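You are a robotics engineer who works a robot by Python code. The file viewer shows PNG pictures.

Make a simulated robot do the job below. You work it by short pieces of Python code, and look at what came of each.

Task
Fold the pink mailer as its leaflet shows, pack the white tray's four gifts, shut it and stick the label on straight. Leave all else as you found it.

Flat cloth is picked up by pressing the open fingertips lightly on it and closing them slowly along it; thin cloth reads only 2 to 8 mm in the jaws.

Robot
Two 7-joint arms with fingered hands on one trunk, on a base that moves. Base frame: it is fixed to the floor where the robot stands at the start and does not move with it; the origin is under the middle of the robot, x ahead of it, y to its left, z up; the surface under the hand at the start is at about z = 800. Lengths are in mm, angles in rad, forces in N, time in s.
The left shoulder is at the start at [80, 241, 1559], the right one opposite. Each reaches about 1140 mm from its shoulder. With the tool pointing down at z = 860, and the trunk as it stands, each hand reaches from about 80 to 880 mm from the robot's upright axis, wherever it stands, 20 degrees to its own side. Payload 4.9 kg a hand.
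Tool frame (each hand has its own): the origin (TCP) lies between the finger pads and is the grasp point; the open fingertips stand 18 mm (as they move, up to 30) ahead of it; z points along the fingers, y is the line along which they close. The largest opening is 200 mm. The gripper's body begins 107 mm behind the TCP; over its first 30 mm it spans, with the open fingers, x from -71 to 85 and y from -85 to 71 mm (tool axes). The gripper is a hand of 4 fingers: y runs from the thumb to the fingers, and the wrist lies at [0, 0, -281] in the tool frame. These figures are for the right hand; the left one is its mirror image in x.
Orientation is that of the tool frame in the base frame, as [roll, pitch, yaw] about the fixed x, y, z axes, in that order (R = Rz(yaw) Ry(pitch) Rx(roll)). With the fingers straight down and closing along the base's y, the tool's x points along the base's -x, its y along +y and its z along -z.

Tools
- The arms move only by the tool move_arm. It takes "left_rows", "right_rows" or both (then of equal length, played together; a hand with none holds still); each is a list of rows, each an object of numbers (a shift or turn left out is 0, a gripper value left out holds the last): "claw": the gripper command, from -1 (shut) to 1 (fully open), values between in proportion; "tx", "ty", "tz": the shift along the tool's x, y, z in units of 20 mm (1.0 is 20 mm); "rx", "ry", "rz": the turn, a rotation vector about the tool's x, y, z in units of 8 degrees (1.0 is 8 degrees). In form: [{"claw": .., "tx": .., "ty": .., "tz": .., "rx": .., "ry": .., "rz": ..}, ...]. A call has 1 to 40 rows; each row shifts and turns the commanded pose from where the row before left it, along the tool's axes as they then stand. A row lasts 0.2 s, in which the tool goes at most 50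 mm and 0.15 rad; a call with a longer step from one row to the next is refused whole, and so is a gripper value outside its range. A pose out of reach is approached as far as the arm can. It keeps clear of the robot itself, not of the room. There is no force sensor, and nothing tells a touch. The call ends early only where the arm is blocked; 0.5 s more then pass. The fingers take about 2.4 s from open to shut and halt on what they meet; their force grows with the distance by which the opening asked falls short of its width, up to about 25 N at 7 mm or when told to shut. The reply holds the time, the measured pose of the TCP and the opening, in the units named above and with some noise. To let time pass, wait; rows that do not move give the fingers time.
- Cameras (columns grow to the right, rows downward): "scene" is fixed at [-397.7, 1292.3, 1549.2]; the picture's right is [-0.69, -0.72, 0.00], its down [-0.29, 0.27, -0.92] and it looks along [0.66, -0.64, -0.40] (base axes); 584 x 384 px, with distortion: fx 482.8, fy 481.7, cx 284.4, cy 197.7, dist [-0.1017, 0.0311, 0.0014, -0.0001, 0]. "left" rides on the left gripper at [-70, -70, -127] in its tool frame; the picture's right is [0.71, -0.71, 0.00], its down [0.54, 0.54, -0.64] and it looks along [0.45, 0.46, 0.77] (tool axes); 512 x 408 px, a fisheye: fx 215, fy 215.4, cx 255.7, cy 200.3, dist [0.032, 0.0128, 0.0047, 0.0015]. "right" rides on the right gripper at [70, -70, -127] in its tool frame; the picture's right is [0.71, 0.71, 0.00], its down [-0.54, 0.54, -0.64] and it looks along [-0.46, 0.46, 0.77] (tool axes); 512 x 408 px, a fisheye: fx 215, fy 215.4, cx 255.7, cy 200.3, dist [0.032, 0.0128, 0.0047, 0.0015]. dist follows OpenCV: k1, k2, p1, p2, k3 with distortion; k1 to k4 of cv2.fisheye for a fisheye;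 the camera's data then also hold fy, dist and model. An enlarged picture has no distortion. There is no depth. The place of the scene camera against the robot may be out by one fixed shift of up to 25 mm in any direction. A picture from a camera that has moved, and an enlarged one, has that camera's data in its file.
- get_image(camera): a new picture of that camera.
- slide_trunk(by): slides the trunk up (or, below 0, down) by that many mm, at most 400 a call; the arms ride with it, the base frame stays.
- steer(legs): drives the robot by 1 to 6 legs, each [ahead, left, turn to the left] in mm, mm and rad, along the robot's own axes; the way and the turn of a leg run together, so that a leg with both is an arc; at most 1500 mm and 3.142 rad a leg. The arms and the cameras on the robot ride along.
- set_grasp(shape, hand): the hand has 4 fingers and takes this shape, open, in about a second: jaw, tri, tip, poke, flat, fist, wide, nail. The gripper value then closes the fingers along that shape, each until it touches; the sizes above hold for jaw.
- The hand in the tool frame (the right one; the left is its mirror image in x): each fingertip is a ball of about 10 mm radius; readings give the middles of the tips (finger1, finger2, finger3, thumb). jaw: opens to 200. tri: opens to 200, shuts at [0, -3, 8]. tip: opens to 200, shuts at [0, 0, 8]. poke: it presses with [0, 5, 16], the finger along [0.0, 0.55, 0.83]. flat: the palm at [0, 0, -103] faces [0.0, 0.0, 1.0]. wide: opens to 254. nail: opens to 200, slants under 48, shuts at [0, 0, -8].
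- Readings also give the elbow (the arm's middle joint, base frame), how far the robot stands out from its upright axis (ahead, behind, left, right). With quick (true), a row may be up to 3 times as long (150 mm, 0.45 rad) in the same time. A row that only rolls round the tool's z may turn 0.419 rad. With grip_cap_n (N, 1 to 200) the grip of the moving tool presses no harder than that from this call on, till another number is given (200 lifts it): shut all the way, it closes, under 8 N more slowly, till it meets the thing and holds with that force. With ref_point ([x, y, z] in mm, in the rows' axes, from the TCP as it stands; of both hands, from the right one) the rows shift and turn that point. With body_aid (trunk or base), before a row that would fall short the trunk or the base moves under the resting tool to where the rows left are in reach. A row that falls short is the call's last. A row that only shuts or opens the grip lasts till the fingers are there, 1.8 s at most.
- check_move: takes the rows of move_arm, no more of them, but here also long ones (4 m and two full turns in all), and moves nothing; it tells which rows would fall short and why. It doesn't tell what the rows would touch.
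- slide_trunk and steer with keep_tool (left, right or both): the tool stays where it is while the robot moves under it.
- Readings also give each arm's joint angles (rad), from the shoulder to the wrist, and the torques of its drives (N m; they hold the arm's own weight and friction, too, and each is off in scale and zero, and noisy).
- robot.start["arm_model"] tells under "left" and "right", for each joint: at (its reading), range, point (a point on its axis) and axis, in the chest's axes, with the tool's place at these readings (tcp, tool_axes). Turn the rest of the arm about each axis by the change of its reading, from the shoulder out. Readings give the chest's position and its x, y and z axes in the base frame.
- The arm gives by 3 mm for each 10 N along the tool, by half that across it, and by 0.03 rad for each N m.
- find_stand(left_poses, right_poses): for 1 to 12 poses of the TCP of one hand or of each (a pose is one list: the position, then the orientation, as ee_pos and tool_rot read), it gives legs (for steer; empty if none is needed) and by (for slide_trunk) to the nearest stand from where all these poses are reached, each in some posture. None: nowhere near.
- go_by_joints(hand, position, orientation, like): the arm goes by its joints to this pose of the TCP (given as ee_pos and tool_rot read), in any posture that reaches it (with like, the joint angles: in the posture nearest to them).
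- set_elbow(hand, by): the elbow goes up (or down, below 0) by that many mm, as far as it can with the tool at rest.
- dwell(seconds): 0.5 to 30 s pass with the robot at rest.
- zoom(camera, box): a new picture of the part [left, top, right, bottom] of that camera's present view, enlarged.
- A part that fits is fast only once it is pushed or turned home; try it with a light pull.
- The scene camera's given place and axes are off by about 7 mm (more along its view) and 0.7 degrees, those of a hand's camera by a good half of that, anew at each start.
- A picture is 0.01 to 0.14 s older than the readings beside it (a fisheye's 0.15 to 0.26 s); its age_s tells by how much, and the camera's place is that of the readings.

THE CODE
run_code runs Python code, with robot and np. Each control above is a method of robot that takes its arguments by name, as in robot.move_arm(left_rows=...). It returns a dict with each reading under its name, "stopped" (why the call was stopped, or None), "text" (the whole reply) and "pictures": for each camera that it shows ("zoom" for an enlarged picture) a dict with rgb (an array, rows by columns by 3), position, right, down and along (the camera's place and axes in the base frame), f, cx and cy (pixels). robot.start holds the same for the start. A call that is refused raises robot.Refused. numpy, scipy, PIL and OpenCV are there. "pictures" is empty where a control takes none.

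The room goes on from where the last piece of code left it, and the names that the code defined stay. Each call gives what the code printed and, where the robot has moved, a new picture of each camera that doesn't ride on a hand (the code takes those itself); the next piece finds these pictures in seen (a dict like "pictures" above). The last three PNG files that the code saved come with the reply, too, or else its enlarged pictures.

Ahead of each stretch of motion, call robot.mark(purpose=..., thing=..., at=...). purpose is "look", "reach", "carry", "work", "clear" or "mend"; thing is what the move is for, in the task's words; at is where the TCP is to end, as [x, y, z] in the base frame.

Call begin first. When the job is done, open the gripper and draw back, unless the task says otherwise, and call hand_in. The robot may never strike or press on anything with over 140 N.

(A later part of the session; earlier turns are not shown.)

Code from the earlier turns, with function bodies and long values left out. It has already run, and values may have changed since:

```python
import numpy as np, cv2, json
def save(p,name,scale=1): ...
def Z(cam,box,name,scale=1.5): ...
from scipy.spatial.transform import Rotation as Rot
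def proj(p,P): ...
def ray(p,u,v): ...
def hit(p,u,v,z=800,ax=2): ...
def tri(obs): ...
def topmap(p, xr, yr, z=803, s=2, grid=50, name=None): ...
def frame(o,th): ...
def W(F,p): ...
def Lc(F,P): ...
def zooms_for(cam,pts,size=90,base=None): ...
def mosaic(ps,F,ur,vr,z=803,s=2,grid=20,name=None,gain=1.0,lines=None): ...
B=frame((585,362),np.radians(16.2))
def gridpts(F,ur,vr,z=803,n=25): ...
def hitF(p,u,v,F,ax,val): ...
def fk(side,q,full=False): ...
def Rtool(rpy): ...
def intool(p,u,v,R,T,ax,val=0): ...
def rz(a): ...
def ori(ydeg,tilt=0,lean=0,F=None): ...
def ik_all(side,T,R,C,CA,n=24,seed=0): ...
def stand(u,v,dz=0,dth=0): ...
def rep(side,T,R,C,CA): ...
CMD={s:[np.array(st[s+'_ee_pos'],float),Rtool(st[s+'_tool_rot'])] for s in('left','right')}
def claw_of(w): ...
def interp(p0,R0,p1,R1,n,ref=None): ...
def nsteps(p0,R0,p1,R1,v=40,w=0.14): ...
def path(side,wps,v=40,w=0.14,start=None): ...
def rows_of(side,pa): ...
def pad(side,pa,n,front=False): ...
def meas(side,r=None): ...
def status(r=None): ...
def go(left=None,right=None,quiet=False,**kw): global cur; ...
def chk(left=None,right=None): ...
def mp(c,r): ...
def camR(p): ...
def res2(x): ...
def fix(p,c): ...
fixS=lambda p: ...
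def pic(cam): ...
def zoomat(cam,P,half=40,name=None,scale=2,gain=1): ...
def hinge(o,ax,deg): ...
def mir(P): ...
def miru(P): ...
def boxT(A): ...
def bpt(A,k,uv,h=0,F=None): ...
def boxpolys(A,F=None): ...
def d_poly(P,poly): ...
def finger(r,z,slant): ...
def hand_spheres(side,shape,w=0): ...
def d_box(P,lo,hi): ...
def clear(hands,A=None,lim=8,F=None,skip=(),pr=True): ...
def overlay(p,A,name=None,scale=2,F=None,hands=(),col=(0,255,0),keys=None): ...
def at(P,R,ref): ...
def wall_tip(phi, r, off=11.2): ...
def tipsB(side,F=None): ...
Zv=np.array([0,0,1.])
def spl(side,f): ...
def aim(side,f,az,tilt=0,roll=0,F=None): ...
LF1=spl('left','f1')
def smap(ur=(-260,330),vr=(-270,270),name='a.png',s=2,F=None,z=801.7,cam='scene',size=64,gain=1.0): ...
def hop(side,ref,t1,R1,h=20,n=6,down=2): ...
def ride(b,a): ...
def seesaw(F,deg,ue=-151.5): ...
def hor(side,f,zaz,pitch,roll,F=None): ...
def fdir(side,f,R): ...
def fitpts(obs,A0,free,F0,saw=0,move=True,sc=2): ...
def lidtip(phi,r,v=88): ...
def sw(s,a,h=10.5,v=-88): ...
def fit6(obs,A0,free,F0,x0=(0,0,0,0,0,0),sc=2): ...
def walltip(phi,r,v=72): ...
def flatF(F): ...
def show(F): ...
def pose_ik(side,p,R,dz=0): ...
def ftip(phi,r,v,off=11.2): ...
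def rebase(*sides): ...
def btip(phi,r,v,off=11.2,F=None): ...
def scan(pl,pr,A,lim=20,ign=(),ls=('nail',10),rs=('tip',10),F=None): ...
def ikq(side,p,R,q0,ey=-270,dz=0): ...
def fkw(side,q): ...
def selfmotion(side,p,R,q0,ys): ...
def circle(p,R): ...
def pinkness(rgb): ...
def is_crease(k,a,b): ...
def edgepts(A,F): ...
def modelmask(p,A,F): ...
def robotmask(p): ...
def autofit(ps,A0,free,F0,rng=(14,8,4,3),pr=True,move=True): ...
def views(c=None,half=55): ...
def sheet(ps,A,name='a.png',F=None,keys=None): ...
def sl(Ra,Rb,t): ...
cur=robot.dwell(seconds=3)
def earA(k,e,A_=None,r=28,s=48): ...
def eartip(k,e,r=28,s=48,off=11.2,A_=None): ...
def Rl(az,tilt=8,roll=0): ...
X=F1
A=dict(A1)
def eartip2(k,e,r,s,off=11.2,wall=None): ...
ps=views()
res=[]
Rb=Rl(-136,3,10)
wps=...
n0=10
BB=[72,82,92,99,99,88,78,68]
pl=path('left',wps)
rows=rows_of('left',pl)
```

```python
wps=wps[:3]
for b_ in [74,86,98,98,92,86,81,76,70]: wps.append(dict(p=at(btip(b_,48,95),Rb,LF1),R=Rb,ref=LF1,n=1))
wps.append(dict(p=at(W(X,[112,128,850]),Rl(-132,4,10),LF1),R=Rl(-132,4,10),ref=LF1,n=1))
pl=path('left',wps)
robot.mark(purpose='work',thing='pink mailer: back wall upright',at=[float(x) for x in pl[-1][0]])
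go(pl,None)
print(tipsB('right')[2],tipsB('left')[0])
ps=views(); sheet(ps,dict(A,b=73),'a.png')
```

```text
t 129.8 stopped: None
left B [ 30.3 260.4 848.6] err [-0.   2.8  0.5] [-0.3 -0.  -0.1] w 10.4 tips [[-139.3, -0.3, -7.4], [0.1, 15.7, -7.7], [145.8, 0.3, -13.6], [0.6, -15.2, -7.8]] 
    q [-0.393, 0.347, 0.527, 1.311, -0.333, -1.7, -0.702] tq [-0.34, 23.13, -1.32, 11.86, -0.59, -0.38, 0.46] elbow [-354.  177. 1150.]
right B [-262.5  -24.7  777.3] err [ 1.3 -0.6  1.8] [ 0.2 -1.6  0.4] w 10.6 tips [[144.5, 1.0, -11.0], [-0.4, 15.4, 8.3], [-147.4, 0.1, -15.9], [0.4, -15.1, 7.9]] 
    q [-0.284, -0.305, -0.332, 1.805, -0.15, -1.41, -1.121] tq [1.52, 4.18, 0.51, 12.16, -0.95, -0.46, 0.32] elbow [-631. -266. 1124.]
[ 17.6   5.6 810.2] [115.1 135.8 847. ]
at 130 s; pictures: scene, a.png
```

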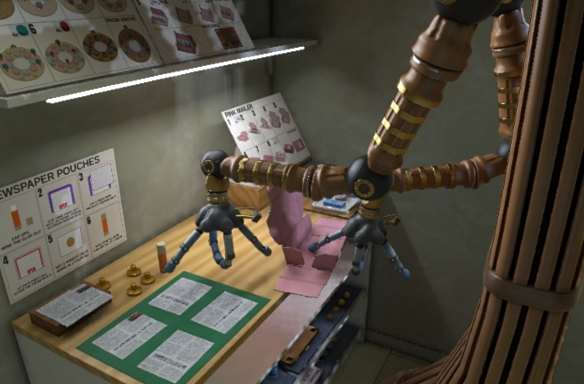

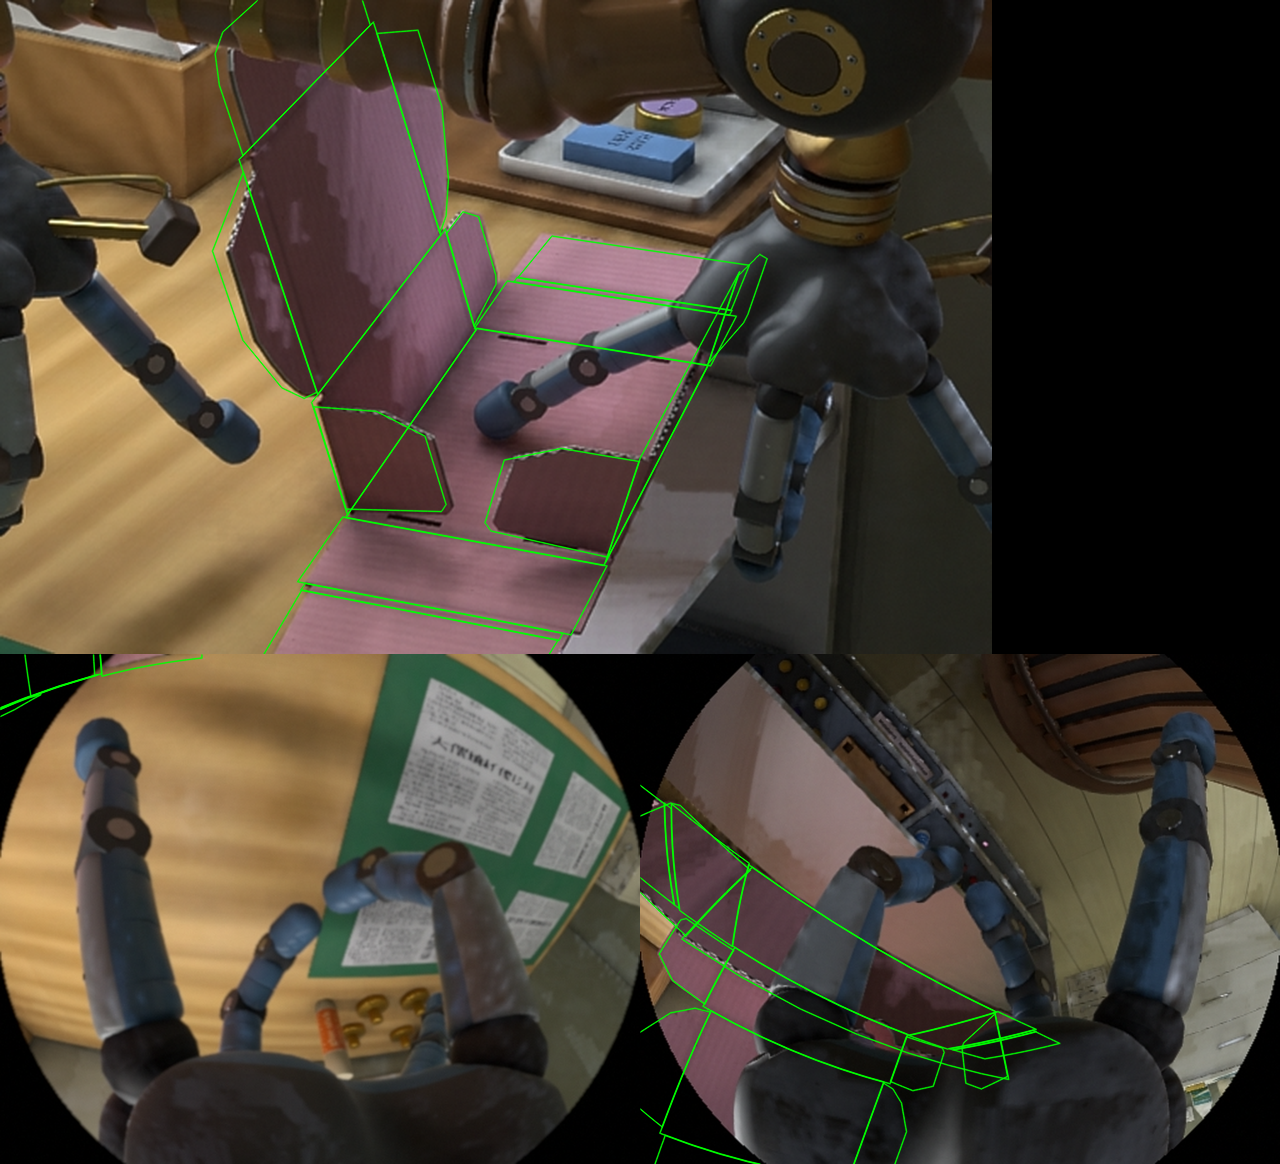

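```python
p=ps[0]
obs=[(p,(414,520),'base',(35,102)),(p,(522,340),'base',(35,-102)),(p,(320,395),'b',(129.7,99)),(p,(227,251),'dL',(233,151)),(p,(452,508),'eBL',(71.5,166.5)),(p,(434,435),'eBL',(111,167.5)),(p,(540,234),'iR',(60.5,-239.3)),(p,(505,457),'eFL',(-111,167.5)),(p,(494,526),'eFL',(-71.5,166.5)),(p,(646,459),'f',(-129.5,106)),(p,(580,633),'oL',(-68,172))]
A1,F1,Fs=fitpts(obs,dict(A,b=74),['b','lid','eBL','f','eFL'],X,sc=1.7); show(F1)
X=F1; A=dict(A1)
def Rj(side,az,pitch,roll=0,F=None):
    F=F or X; a,p_=np.radians([az,pitch]); z=np.array([np.cos(a)*np.cos(p_),np.sin(a)*np.cos(p_),-np.sin(p_)]); up=np.array([np.cos(a)*np.sin(p_),np.sin(a)*np.sin(p_),np.cos(p_)])
    c=CAMD(side); M=np.stack([up,np.cross(z,up),z],1)@np.stack([c,np.cross([0,0,1.],c),[0,0,1.]],0)
    return F['R']@M@Rot.from_euler('z',roll,degrees=True).as_matrix()
def CAMD(side): return np.array([-1 if side=='left' else 1,-1,0])/2**.5
def upref(side,w): return CAMD(side)*(w/2+10)/2**.5+[0,0,8]
def flapA(S,o,curl): return dict(A,**{'o'+S:o,'s'+S:curl/2,'i'+S:curl/2,'eF'+S:max(A['eF'+S],min(90,73+(o-55)*.5)),'eB'+S:max(A['eB'+S],min(90,73+(o-55)*.5))})
def flaptip(S,o,curl,q,u,off=11.2): return bpt(flapA(S,o,curl),'i'+S,(u,(1 if S=='L' else -1)*(178.3+q)),-off)
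def jawpose(side,U,az,pitch,w):
    R=Rj(side,az,pitch); return at(U,R,upref(side,w)),R
KEY=[(0,0,78,-36,15,-65,0,50),(0,0,46,-27,14,-65,0,50),(14,12,46,-25,11.2,-66,3,50),(28,12,45,-22,11.2,-69,10,52),(42,12,44,-17,11.2,-73,18,56),(56,12,43,-11,11.2,-79,25,60),(70,14,42,-6,11.2,-85,31,64),(83,16,41,-3,11.2,-89,35,68),(91,28,40,-3,11.2,-90,39,70),(91,48,40,-3,11.2,-90,45,72)]
q=np.array(cur['left_joint angles'])
for o,c,qq,u,off,az,pt,w in KEY:
    p_,R=jawpose('left',flaptip('L',o,c,qq,u,off),az,pt,w); q,e=ikq('left',p_,R,q,ey=270)
    cl=clear([('left','jaw',w,p_,R),('right','tip',10,*CMD['right'])],flapA('L',o,c),lim=14,pr=False)
    print(o,c,Lc(X,p_).round(),q.round(2),round(e,2),Lc(B,fkw('left',q)[2][3]).round(),[x for x in cl if not x[1].startswith('r:f3')][:4])
```

```text
shift [0.1 0.3 1.4] saw 0.0 {'b': 73.4, 'lid': 0.9, 'eBL': 78.8, 'f': 75.9, 'eFL': 73.4} res [0.8 0.2 1.6 0.8 0.5 0.6 0.6 2.3 1.5 2.  0.4]
box at B [-136.1   -9.4    0. ] turn 11.0
0 0 [-39. 264. 761.] [ 0.05  0.18  1.53  0.58  0.67 -1.95 -0.28] 0.0 [-455.  272. 1120.] [(5.2, 'l:th.tip', 'iL')]
0 0 [-30. 232. 762.] [-0.33  0.03  1.33  0.65  1.26 -1.78 -0.15] 0.0 [-501.  259. 1113.] [(-1.4, 'l:th.mid', 'iL')]
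14 12 [-29. 231. 804.] [-0.1  -0.21  0.66  1.03  1.67 -1.57  0.08] 0.0 [-594.  259. 1116.] [(-4.4, 'l:th.tip', 'iL')]
28 12 [-26. 223. 831.] [-0.09 -0.31  0.56  1.29  1.62 -1.47  0.26] 0.0 [-634.  259. 1123.] [(-5.8, 'l:th.tip', 'iL')]
42 12 [-22. 210. 854.] [-0.09 -0.35  0.51  1.5   1.47 -1.43  0.44] 0.0 [-652.  259. 1127.] [(-6.3, 'l:th.tip', 'iL')]
56 12 [-15. 192. 872.] [-0.11 -0.33  0.48  1.63  1.3  -1.48  0.57] 0.0 [-643.  259. 1125.] [(-5.0, 'l:th.tip', 'iL')]
70 14 [ -8. 169. 886.] [-0.14 -0.3   0.45  1.71  1.16 -1.53  0.67] 0.0 [-626.  259. 1121.] [(-2.5, 'l:th.tip', 'iL')]
83 16 [ -3. 145. 891.] [-0.18 -0.27  0.42  1.75  1.07 -1.55  0.72] 0.0 [-612.  259. 1119.] [(-0.5, 'l:th.tip', 'iL')]
91 28 [ -3. 123. 891.] [-0.21 -0.27  0.37  1.8   0.99 -1.52  0.79] 0.0 [-610.  259. 1118.] [(0.1, 'l:th.tip', 'iL')]
91 48 [ -3. 111. 887.] [-0.23 -0.27  0.32  1.85  0.87 -1.5   0.88] 0.0 [-610.  259. 1118.] [(0.1, 'l:f1.tip', 'iL'), (9.2, 'l:f3.tip', 'oL'), (10.1, 'l:f3.tip', 'sL'), (11.4, 'l:f2.tip', 'eBL')]
at 130 s; pictures: none, as the robot has not moved
```

```python
rebase('left')
p1,R1=jawpose('left',flaptip('L',0,0,80,-35,17),-68,2,50)
R0=CMD['left'][1]
wps=[dict(p=W(X,[40,325,875]),R=sl(R0,R1,.4),n=7,g=110,g0=200),dict(p=W(X,[-62,318,850]),R=sl(R0,R1,.75),n=6,g=50,g0=110),dict(p=W(X,[-62,300,790]),R=sl(R0,R1,.93),n=3),dict(p=p1,R=R1,n=2)]
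pl=path('left',wps)
ws=list(np.linspace(200,110,8)[1:])+list(np.linspace(110,50,7)[1:])+[50]*5
clear([('left','jaw',200,*CMD['left'])],A,lim=25)
for i,(a,w) in enumerate(zip(pl,ws)):
    print(i,Lc(X,a[0]).round(),clear([('left','jaw',w,a[0],a[1])],A,lim=22,pr=False)[:3])
rows=rows_of('left',pl); print(len(rows),max(np.linalg.norm([r['tx'],r['ty'],r['tz']])*20 for r in rows),max(np.linalg.norm([r['rx'],r['ry'],r['rz']])*8 for r in rows))
chk(pl,None)
```

```text
[(12.5, 'l:f2.tip', 'table')]
0 [190. 246. 852.] [(19.6, 'l:f2.tip', 'table')]
1 [165. 259. 856.] []
2 [140. 273. 860.] [(19.9, 'l:f3.tip', 'mat')]
3 [115. 286. 864.] [(17.4, 'l:f3.tip', 'mat'), (19.9, 'l:f3.tip', 'table')]
4 [ 90. 299. 867.] [(16.5, 'l:f3.tip', 'mat'), (19.0, 'l:f3.tip', 'table')]
5 [ 65. 312. 871.] [(17.3, 'l:f3.tip', 'mat'), (19.8, 'l:f3.tip', 'table')]
6 [ 40. 325. 875.] []
7 [ 23. 324. 871.] []
8 [  6. 323. 867.] []
9 [-11. 322. 862.] []
10 [-28. 320. 858.] []
11 [-45. 319. 854.] []
12 [-62. 318. 850.] []
13 [-62. 312. 830.] []
14 [-62. 306. 810.] []
15 [-62. 300. 790.] []
16 [-50. 283. 775.] [(17.6, 'l:th.tip', 'iL')]
17 [-38. 267. 759.] [(8.4, 'l:th.tip', 'iL')]
18 28.451818233160434 8.168598070431324
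left hand would fall short: row 9, 10, 11, 12, 13 (row 9: joint 1, 6 at its end (1 is at the shoulder); short by 10.0 mm and 0.07 rad; another posture of the arm reaches the last pose; with body_aid the robot looks for a place from which the rows are in reach)
left fingertips at the last pose, as now bent (base frame): [[363.0, 610.0, 857.0], [302.0, 547.0, 748.0], [221.0, 467.0, 654.0], [289.0, 530.0, 769.0]]
at 130 s; pictures: scene
```

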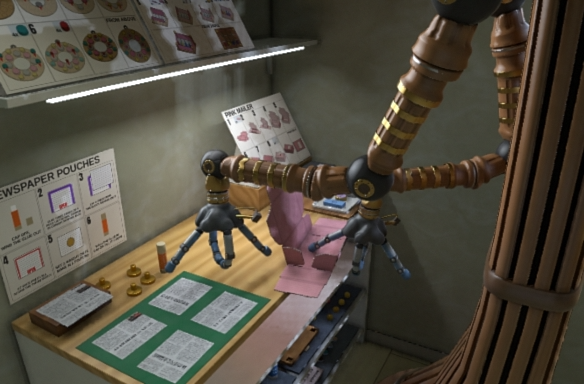

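```python
def qscan(side,pa,ey=None,step=1,q=None):
    q=np.array(cur[side+'_joint angles']) if q is None else q; ey=ey or (270 if side=='left' else -270)
    for i,a in enumerate(pa):
        q,e=ikq(side,a[0],a[1],q,ey=ey)
        if i%step==0 or e>0.05: print(i,Lc(X,a[0]).round(),q.round(2),round(e,2),Lc(B,fkw(side,q)[2][3]).round())
p1,R1=jawpose('left',flaptip('L',0,0,72,-38,17),-62,2,50)
Ra=Rj('left',-62,78,-30); Rb_=Rj('left',-58,40); Rc=Rj('left',-60,12)
wps=[dict(p=W(X,[30,272,872]),R=Ra,n=8,g=100,g0=200),dict(p=W(X,[-62,272,850]),R=Rb_,n=6,g=50,g0=100),dict(p=W(X,[-56,278,790]),R=Rc,n=4),dict(p=p1,R=R1,n=2)]
pl=path('left',wps)
ws=list(np.linspace(200,100,9)[1:])+list(np.linspace(100,50,7)[1:])+[50]*6
for i,(a,w) in enumerate(zip(pl,ws)):
    c=clear([('left','jaw',w,a[0],a[1]),('right','tip',10,*CMD['right'])],A,lim=20,pr=False); c=[x for x in c if not x[1].startswith('r:')]
    if c: print(i,Lc(X,a[0]).round(),c[:3])
rows=rows_of('left',pl); print(len(rows),max(np.linalg.norm([r['tx'],r['ty'],r['tz']])*20 for r in rows),max(np.linalg.norm([r['rx'],r['ry'],r['rz']])*8 for r in rows))
qscan('left',pl,step=2)
chk(pl,None)
```

```text
0 [192. 238. 852.] [(18.0, 'l:f2.tip', 'table')]
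16 [-58. 276. 805.] [(18.3, 'l:th.tip', 'iL')]
17 [-56. 278. 790.] [(10.7, 'l:th.tip', 'iL')]
18 [-49. 268. 775.] [(-2.1, 'l:th.tip', 'iL')]
19 [-42. 258. 759.] [(5.8, 'l:th.tip', 'iL')]
20 23.78026953472905 18.451853238823613
0 [192. 238. 852.] [ 0.27  0.3  -0.34  1.35  0.02 -1.78 -0.2 ] 0.0 [-369.  258. 1144.]
2 [145. 248. 857.] [ 0.38  0.19 -0.35  1.51  0.1  -1.83  0.37] 0.0 [-417.  259. 1128.]
4 [ 99. 257. 863.] [ 1.22  0.06 -1.11  1.7   0.2  -1.8   0.95] 0.0 [-483.  258. 1115.]
6 [ 53. 267. 869.] [-0.35 -0.17  0.49  1.89  0.27 -1.7   1.57] 0.0 [-564.  259. 1113.]
8 [ 15. 272. 868.] [-0.16 -0.34  0.34  2.02  0.37 -1.5   1.78] 0.0 [-645.  259. 1126.]
10 [-16. 272. 861.] [-0.1  -0.49  0.35  2.02  0.63 -1.27  1.48] 0.0 [-709.  259. 1147.]
12 [-47. 272. 854.] [-0.07 -0.59  0.4   1.95  0.97 -1.12  1.07] 0.0 [-749.  259. 1166.]
14 [-61. 273. 835.] [-0.06 -0.58  0.46  1.74  1.34 -1.12  0.65] 0.0 [-745.  259. 1164.]
16 [-58. 276. 805.] [-0.06 -0.45  0.54  1.41  1.62 -1.28  0.31] 0.0 [-695.  259. 1142.]
18 [-49. 268. 775.] [-0.06 -0.24  0.71  1.    1.64 -1.54  0.04] 0.0 [-607.  259. 1118.]
every row is in reach
left fingertips at the last pose, as now bent (base frame): [[355.0, 606.0, 857.0], [301.0, 538.0, 747.0], [229.0, 450.0, 654.0], [290.0, 520.0, 769.0]]
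at 130 s; pictures: scene
```

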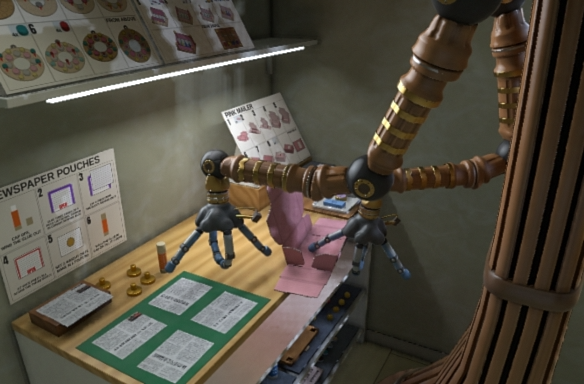

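```python
p1,R1=jawpose('left',flaptip('L',0,0,78,-40,17),-62,2,50)
Ra=Rj('left',-62,74,62); Rb_=Rj('left',-58,38,25); Rc=Rj('left',-60,8,4)
for a,b_ in ((R0,Ra),(Ra,Rb_),(Rb_,Rc),(Rc,R1)): print(np.degrees(Rot.from_matrix(b_@a.T).magnitude()).round(),end=' ')
wps=[dict(p=W(X,[40,272,876]),R=Ra,n=7,g=110,g0=200),dict(p=W(X,[-62,280,858]),R=Rb_,n=7,g=50,g0=110),dict(p=W(X,[-54,284,775]),R=Rc,n=5),dict(p=p1,R=R1,n=1)]
pl=path('left',wps)
ws=list(np.linspace(200,110,8)[1:])+list(np.linspace(110,50,8)[1:])+[50]*6
for i,(a,w) in enumerate(zip(pl,ws)):
    c=clear([('left','jaw',w,a[0],a[1]),('right','tip',10,*CMD['right'])],A,lim=20,pr=False); c=[x for x in c if not x[1].startswith('r:')]
    if c: print(i,Lc(X,a[0]).round(),c[:3])
rows=rows_of('left',pl); print(len(rows),max(np.linalg.norm([r['tx'],r['ty'],r['tz']])*20 for r in rows),max(np.linalg.norm([r['rx'],r['ry'],r['rz']])*8 for r in rows))
qscan('left',pl,step=3)
chk(pl,None)
```

```text
61.0 54.0 36.0 7.0 1 [165. 244. 856.] [(10.6, 'l:f1.prox', 'dL')]
2 [140. 250. 860.] [(0.4, 'l:f1.prox', 'dL')]
3 [115. 255. 864.] [(6.7, 'l:f1.prox', 'dL')]
17 [-56. 283. 792.] [(13.8, 'l:th.tip', 'iL')]
18 [-54. 284. 775.] [(13.6, 'l:th.tip', 'iL')]
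19 [-44. 264. 759.] [(6.7, 'l:th.tip', 'iL')]
20 27.23537945735627 8.65341184320362
0 [190. 239. 853.] [ 0.3   0.26 -0.36  1.41  0.02 -1.75 -0.39] 0.0 [-384.  258. 1138.]
3 [115. 255. 864.] [ 1.37  0.06 -1.29  1.72  0.16 -1.74 -0.08] 0.0 [-487.  258. 1114.]
6 [ 40. 272. 876.] [-0.21 -0.26  0.39  1.98  0.34 -1.59  0.26] 0.0 [-606.  259. 1118.]
9 [ -4. 275. 868.] [-0.1  -0.41  0.42  1.98  0.69 -1.42  0.36] 0.0 [-674.  259. 1134.]
12 [-47. 279. 861.] [-0.07 -0.56  0.45  1.91  1.07 -1.2   0.39] 0.0 [-739.  259. 1161.]
15 [-59. 282. 825.] [-0.06 -0.51  0.52  1.59  1.48 -1.23  0.2 ] 0.0 [-720.  259. 1152.]
18 [-54. 284. 775.] [-0.05 -0.25  0.73  1.02  1.63 -1.55 -0.02] 0.0 [-613.  259. 1119.]
every row is in reach
left fingertips at the last pose, as now bent (base frame): [[350.0, 611.0, 857.0], [297.0, 542.0, 748.0], [224.0, 455.0, 655.0], [285.0, 524.0, 769.0]]
at 130 s; pictures: scene
```

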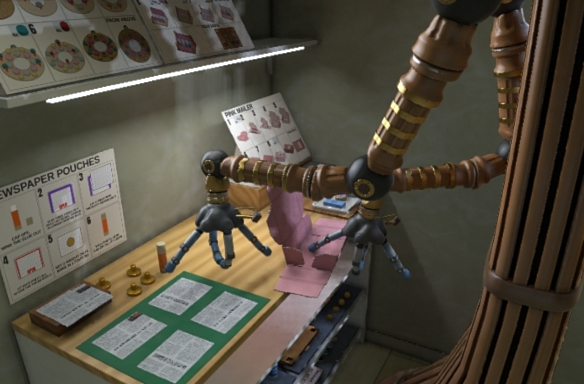

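```python
Rh_=sl(R0,Ra,.3)
wps=[dict(p=W(X,[170,280,868]),R=Rh_,n=3,g=160,g0=200),dict(p=W(X,[40,280,878]),R=Ra,n=5,g=105,g0=160),dict(p=W(X,[-62,280,858]),R=Rb_,n=7,g=50,g0=105),dict(p=W(X,[-54,284,775]),R=Rc,n=5),dict(p=p1,R=R1,n=1)]
pl=path('left',wps)
ws=list(np.linspace(200,160,4)[1:]+15)+list(np.linspace(160,105,6)[1:]+15)+list(np.linspace(105,50,8)[1:]+15)+[50]*6
for i,(a,w) in enumerate(zip(pl,ws)):
    c=clear([('left','jaw',min(w,200),a[0],a[1]),('right','tip',10,*CMD['right'])],A,lim=15,pr=False); c=[x for x in c if not x[1].startswith('r:')]
    if c: print(i,Lc(X,a[0]).round(),c[:3])
rows=rows_of('left',pl); mx=max(np.linalg.norm([r['rx'],r['ry'],r['rz']])*8 for r in rows); print(mx)
assert mx<8.59
robot.mark(purpose='reach',thing='pink mailer: left side wall',at=[float(x) for x in pl[-1][0]])
cur=robot.set_grasp(shape='jaw',hand='left')
pr=path('right',[dict(p=CMD['right'][0]-4*Zv,n=2)])
go(pl,pr)
print(tipsB('right')[2],tipsB('left'))
ps=views(); sheet(ps,A,'a.png')
```

```text
18 [-56. 283. 792.] [(13.8, 'l:th.tip', 'iL')]
19 [-54. 284. 775.] [(13.6, 'l:th.tip', 'iL')]
20 [-44. 264. 759.] [(6.7, 'l:th.tip', 'iL')]
8.480343606339538
t 135.8 stopped: None
left B [-228.9  239.5  758.9] err [ 0.9 -2.  -0.3] [ 0.  -0.3  0.2] w 49.4 tips [[-34.3, 0.1, 8.7], [0.3, 35.1, 8.3], [34.6, 0.4, 8.0], [-0.3, -34.6, 7.9]] 
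    q [-0.173, -0.082, 1.021, 0.733, 1.47, -1.702, -0.115] tq [-1.84, 1.51, 1.71, 5.9, 1.14, -1.94, 0.4] elbow [-542.  267. 1113.]
right B [-260.6  -25.5  776.5] err [ 3.2 -1.4  5. ] [ 0.3 -2.3  0.4] w 10.6 tips [[143.8, 0.4, -12.4], [-0.4, 15.4, 8.3], [-148.6, 0.7, -15.4], [0.4, -15.1, 7.9]] 
    q [-0.286, -0.305, -0.33, 1.799, -0.155, -1.393, -1.119] tq [1.26, 2.07, 0.24, 10.43, -0.24, -1.2, 0.15] elbow [-630. -267. 1121.]
[ 20.2   4.2 810.7] [[-17.9 265.1 782.9]
 [-18.4 267.1 733.7]
 [-61.5 244.3 733.8]
 [-61.1 242.8 783.2]]
at 136 s; pictures: scene, a.png
```

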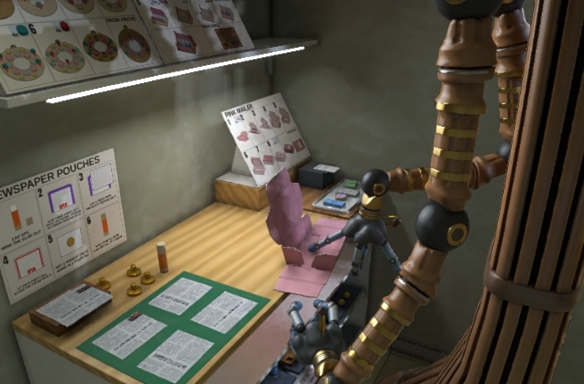

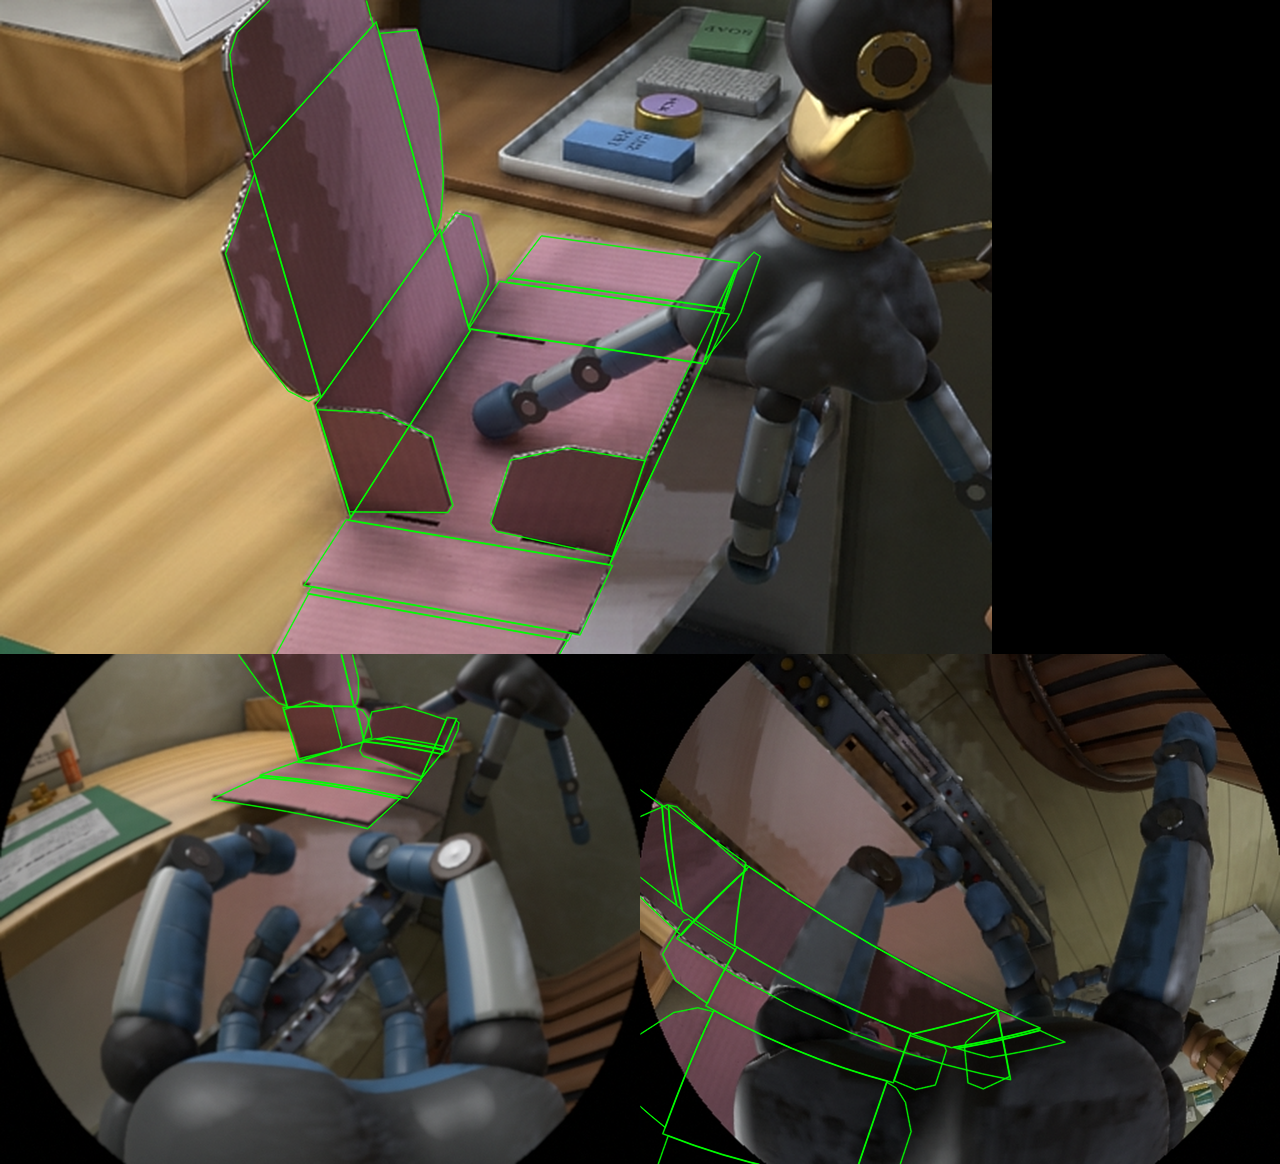

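```python
rebase('left')
KEY=[(0,0,52,-29,18,-65,2,50,2),(14,12,48,-25,12.5,-67,4,50,2),(28,12,46,-22,14,-70,10,52,1),(42,12,44,-17,14,-74,17,56,1),(56,12,43,-11,13.5,-79,23,60,1),(68,14,42,-6,12.5,-84,29,63,1),(79,16,41,-3,11.5,-88,34,66,1),(88,20,41,-3,11.2,-90,37,68,1),(91,32,40,-3,11.2,-90,40,70,1),(91,48,40,-3,11.2,-90,45,72,1)]
wps=[]
for o,c,qq,u,off,az,pt,w,n in KEY:
    p_,R=jawpose('left',flaptip('L',o,c,qq,u,off),az,pt,w); wps.append(dict(p=p_,R=R,g=w,n=n))
pl=path('left',wps)
rows=rows_of('left',pl); print(len(rows),max(np.linalg.norm([r['tx'],r['ty'],r['tz']])*20 for r in rows),max(np.linalg.norm([r['rx'],r['ry'],r['rz']])*8 for r in rows))
robot.mark(purpose='work',thing='pink mailer: left side wall',at=[float(x) for x in pl[-1][0]])
go(pl,None)
print(tipsB('right')[2],tipsB('left'))
ps=views(); sheet(ps,flapA('L',91,48),'a.png')
```

```text
12 27.15438262426111 8.061022997125207
t 138.7 stopped: None
left B [-161.1   99.8  885.3] err [-0.9  1.1 -1.7] [0.4 0.2 0.2] w 74.5 tips [[-45.2, -0.9, 6.9], [-0.6, 44.9, 8.1], [45.4, 0.2, 8.6], [-0.2, -47.9, 8.1]] 
    q [-0.497, -0.307, 0.501, 1.854, 0.911, -1.429, 0.949] tq [-1.57, 3.07, 2.36, 12.07, 1.5, 0.34, 0.37] elbow [-612.  293. 1123.]
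right B [-259.1  -24.5  776.6] err [ 4.7 -0.3  5.1] [ 0.4 -2.8  0.4] w 10.6 tips [[144.9, 0.5, -12.5], [-0.4, 15.4, 8.3], [-145.9, -0.4, -14.2], [0.4, -15.1, 7.9]] 
    q [-0.286, -0.307, -0.33, 1.803, -0.159, -1.388, -1.117] tq [0.31, -1.49, -0.22, 8.62, 0.1, -2.05, 0.19] elbow [-630. -264. 1120.]
[ 18.9   3.9 810.5] [[ 27.8  84.1 903.2]
 [ 28.3 128.7 857.4]
 [-35.8 128.8 856.6]
 [-37.2  81.9 903.5]]
at 139 s; pictures: scene, a.png
```

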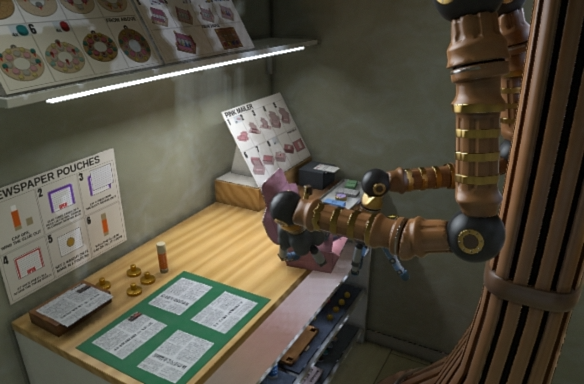

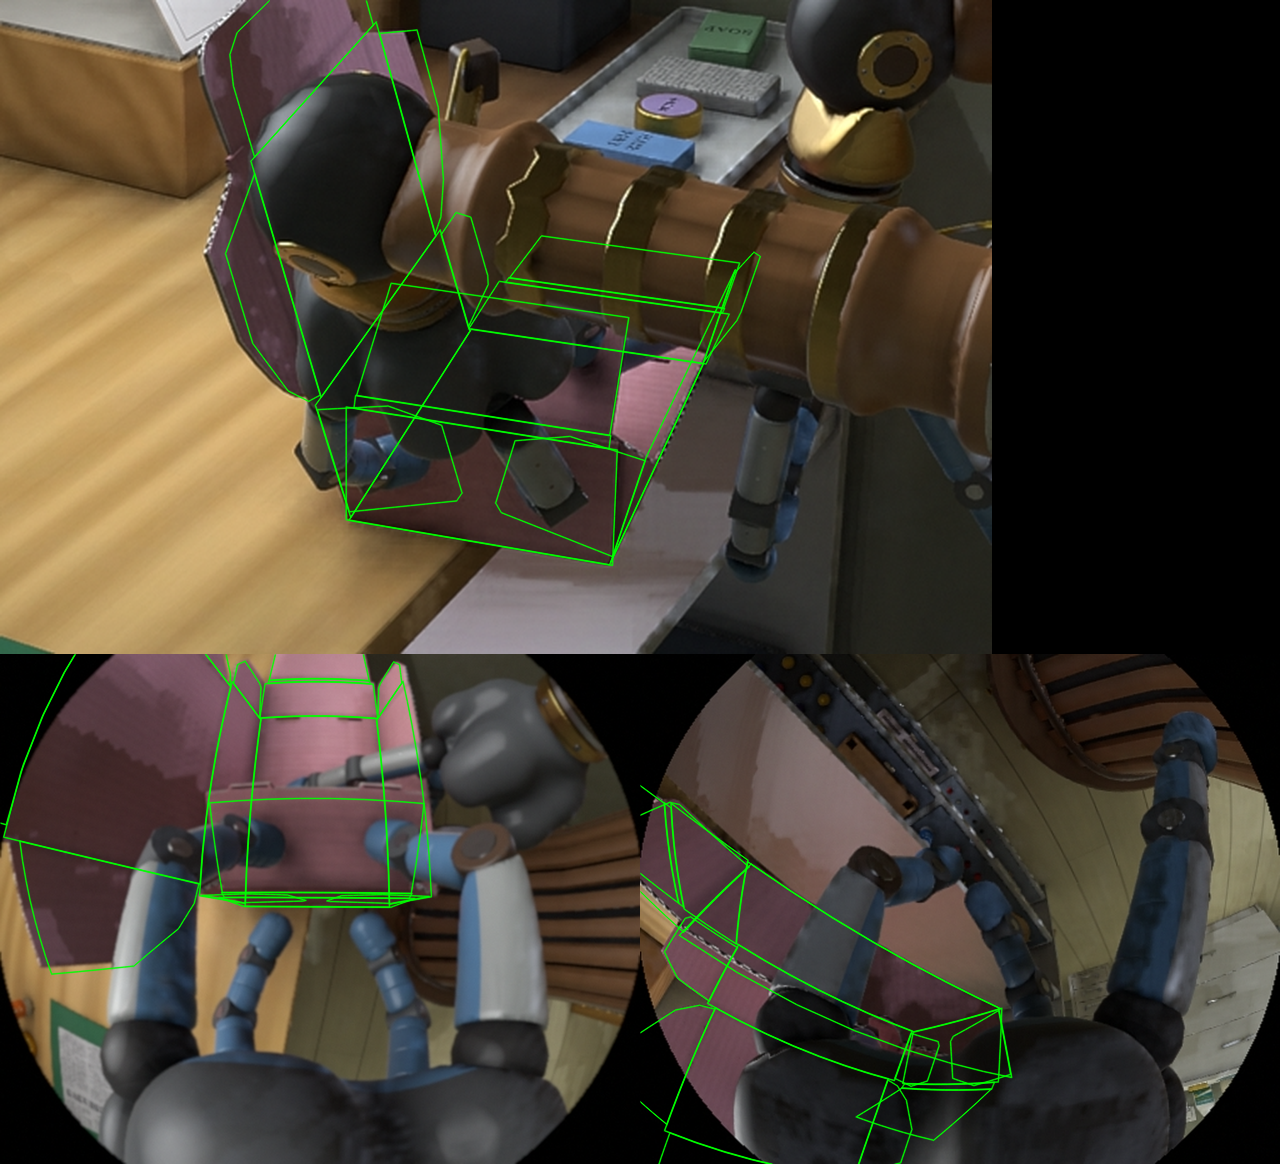

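```python
z1=zoomat('left',W(X,[0,100,870]),105,'z1.png',scale=2,gain=1.6)
z2=zoomat('scene',W(X,[0,105,850]),30,'z2.png',scale=2,gain=1.6)
z3=zoomat('right',W(X,[-60,105,860]),60,'z3.png',scale=2,gain=2.2)
print(z1['rgb'].shape,z2['rgb'].shape,z3['rgb'].shape)
```

```text
(512, 512, 3) (385, 584, 3) (512, 512, 3)
at 139 s; pictures: z1.png, z2.png, z3.png
```

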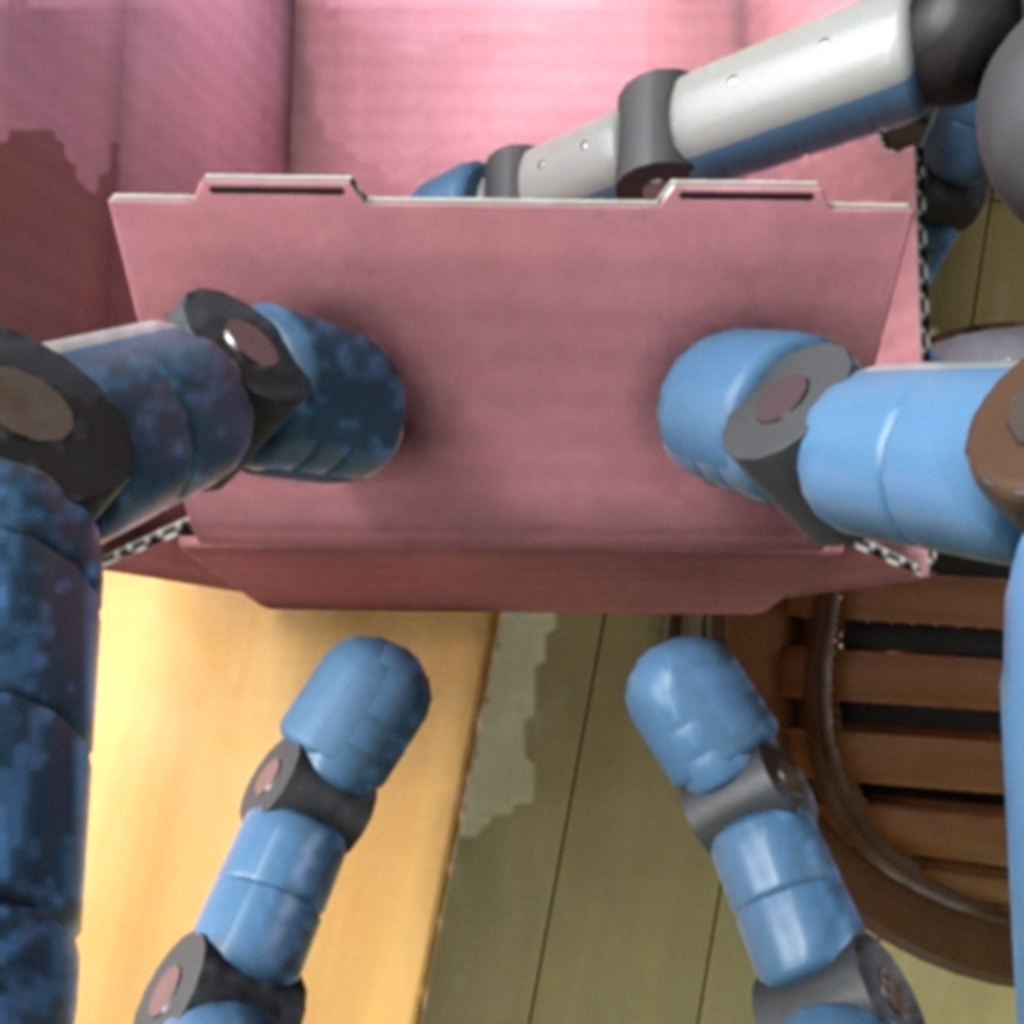

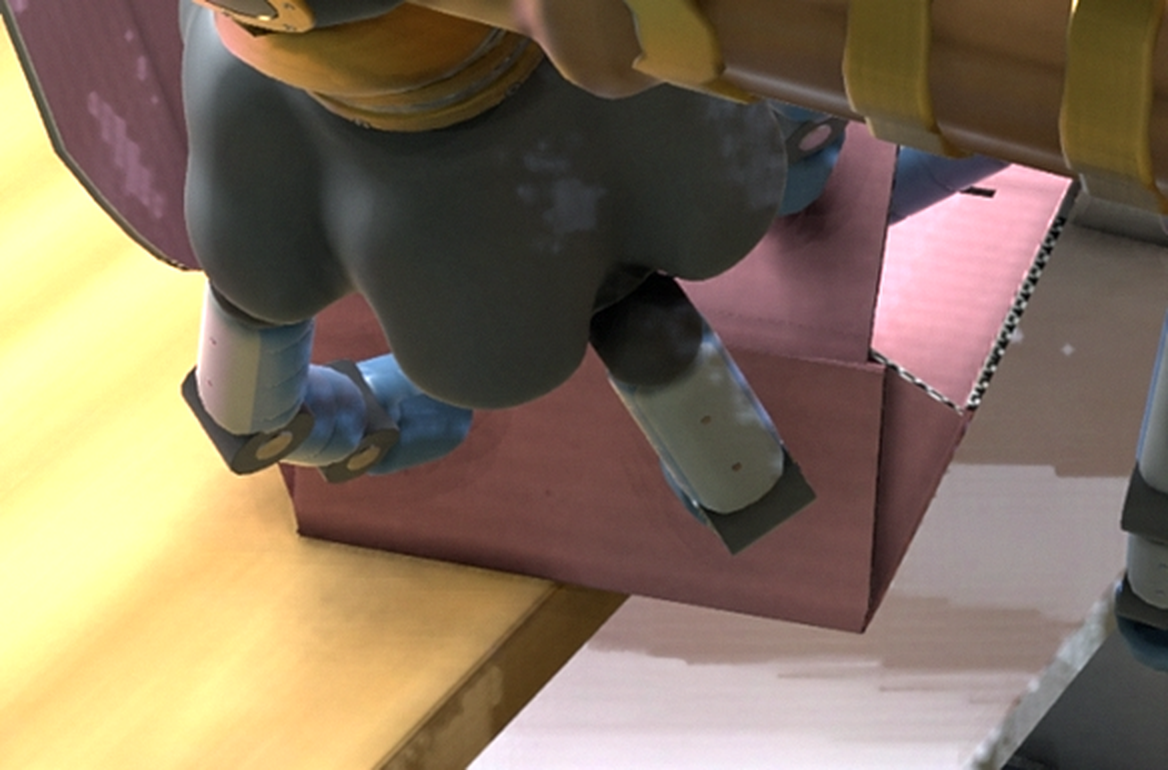

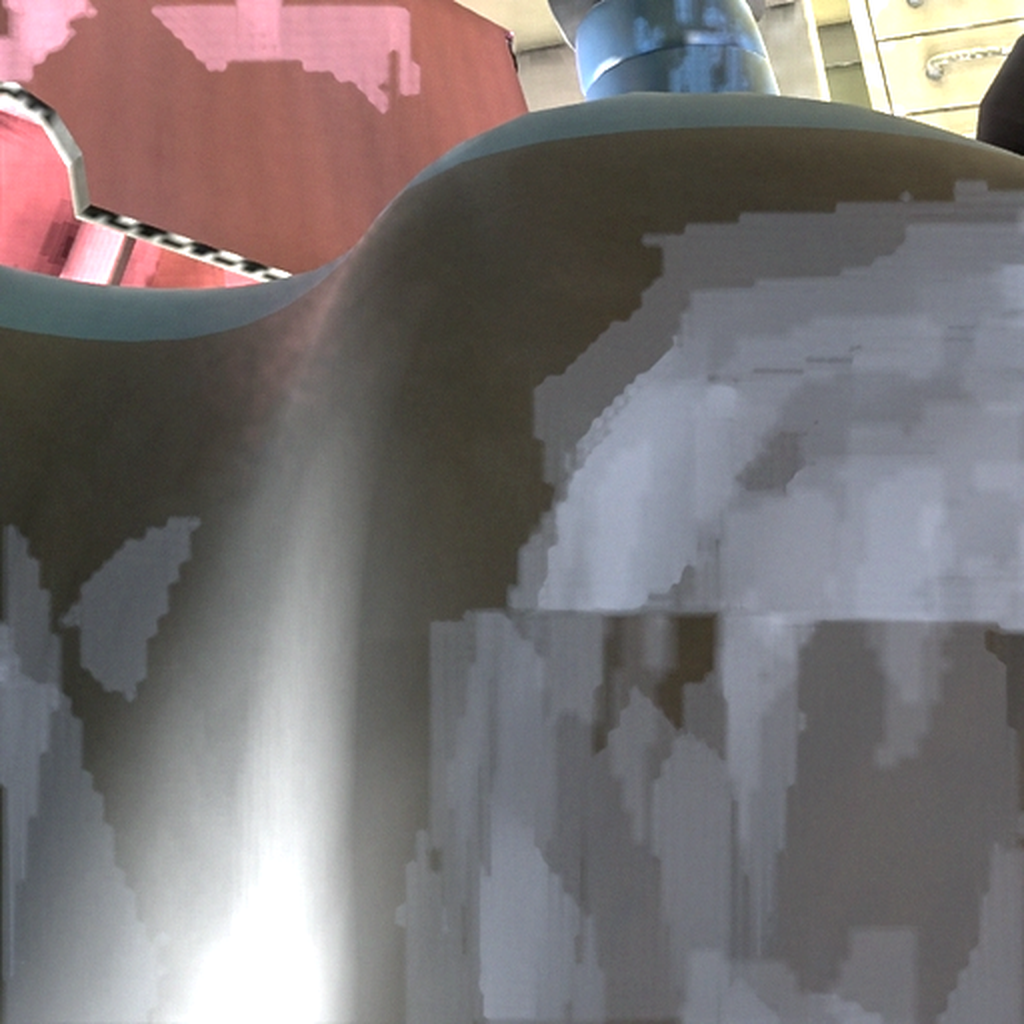

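```python
obs=[(z1,(110,196),'iL',(60.5,239.3,-1.15)),(z1,(908,204),'iL',(-60.5,239.3,-1.15)),(z1,(180,541),'oL',(68,172,-1.15)),(z1,(268,606),'oL',(68,108.7,-1.15)),(z1,(765,611),'oL',(-68,108.7,-1.15)),(z1,(925,573),'f',(-129.5,106,0)),
(z2,(298,534),'oL',(68,108.7,-1.15)),(z2,(864,631),'oL',(-68,108.7,-1.15)),(z2,(883,365),'oL',(-68,172,-1.15)),(z2,(968,414),'f',(-129.5,106,0)),(z2,(56,152),'dL',(186,151,0)),(z2,(186,269),'dL',(135,112,0))]
A1,F1,Fs=fitpts(obs,flapA('L',91,48),['b','f','oL','sL','iL'],X,sc=2); show(F1)
for e in (100,115,125):
    print(e,[ (proj(z1,bpt(dict(A1,eFL=e,eBL=e),k,(sg*126,105.5+s),0,F1))*2).round() for k,sg in (('eBL',1),('eFL',-1)) for s in (0,12,24)], (proj(z2,bpt(dict(A1,eFL=e),'eFL',(-126,125.5),0,F1))*2).round())
overlay(z1,dict(A1,eFL=115,eBL=115),'z1.png',F=F1); overlay(z2,dict(A1,eFL=115,eBL=115),'z2.png',F=F1)
```

```text
shift [ 0.7 -1.8 -0.2] saw 0.0 {'b': 69.0, 'f': 69.7, 'oL': 97.6, 'sL': 24.9, 'iL': 9.2} res [0.7 0.5 0.6 0.2 1.9 1.1 1.9 0.6 0.3 1.8 0.5 1.8]
box at B [-135.4  -11.2    0. ] turn 10.7
100 [array([102., 562.]), array([145., 550.]), array([191., 537.]), array([918., 572.]), array([873., 559.]), array([827., 545.])] [885. 369.]
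115 [array([102., 562.]), array([142., 536.]), array([185., 509.]), array([918., 572.]), array([877., 545.]), array([834., 517.])] [897. 362.]
125 [array([102., 562.]), array([139., 528.]), array([177., 493.]), array([918., 572.]), array([880., 537.]), array([842., 501.])] [907. 359.]
at 139 s; pictures: z1.png, z2.png
```

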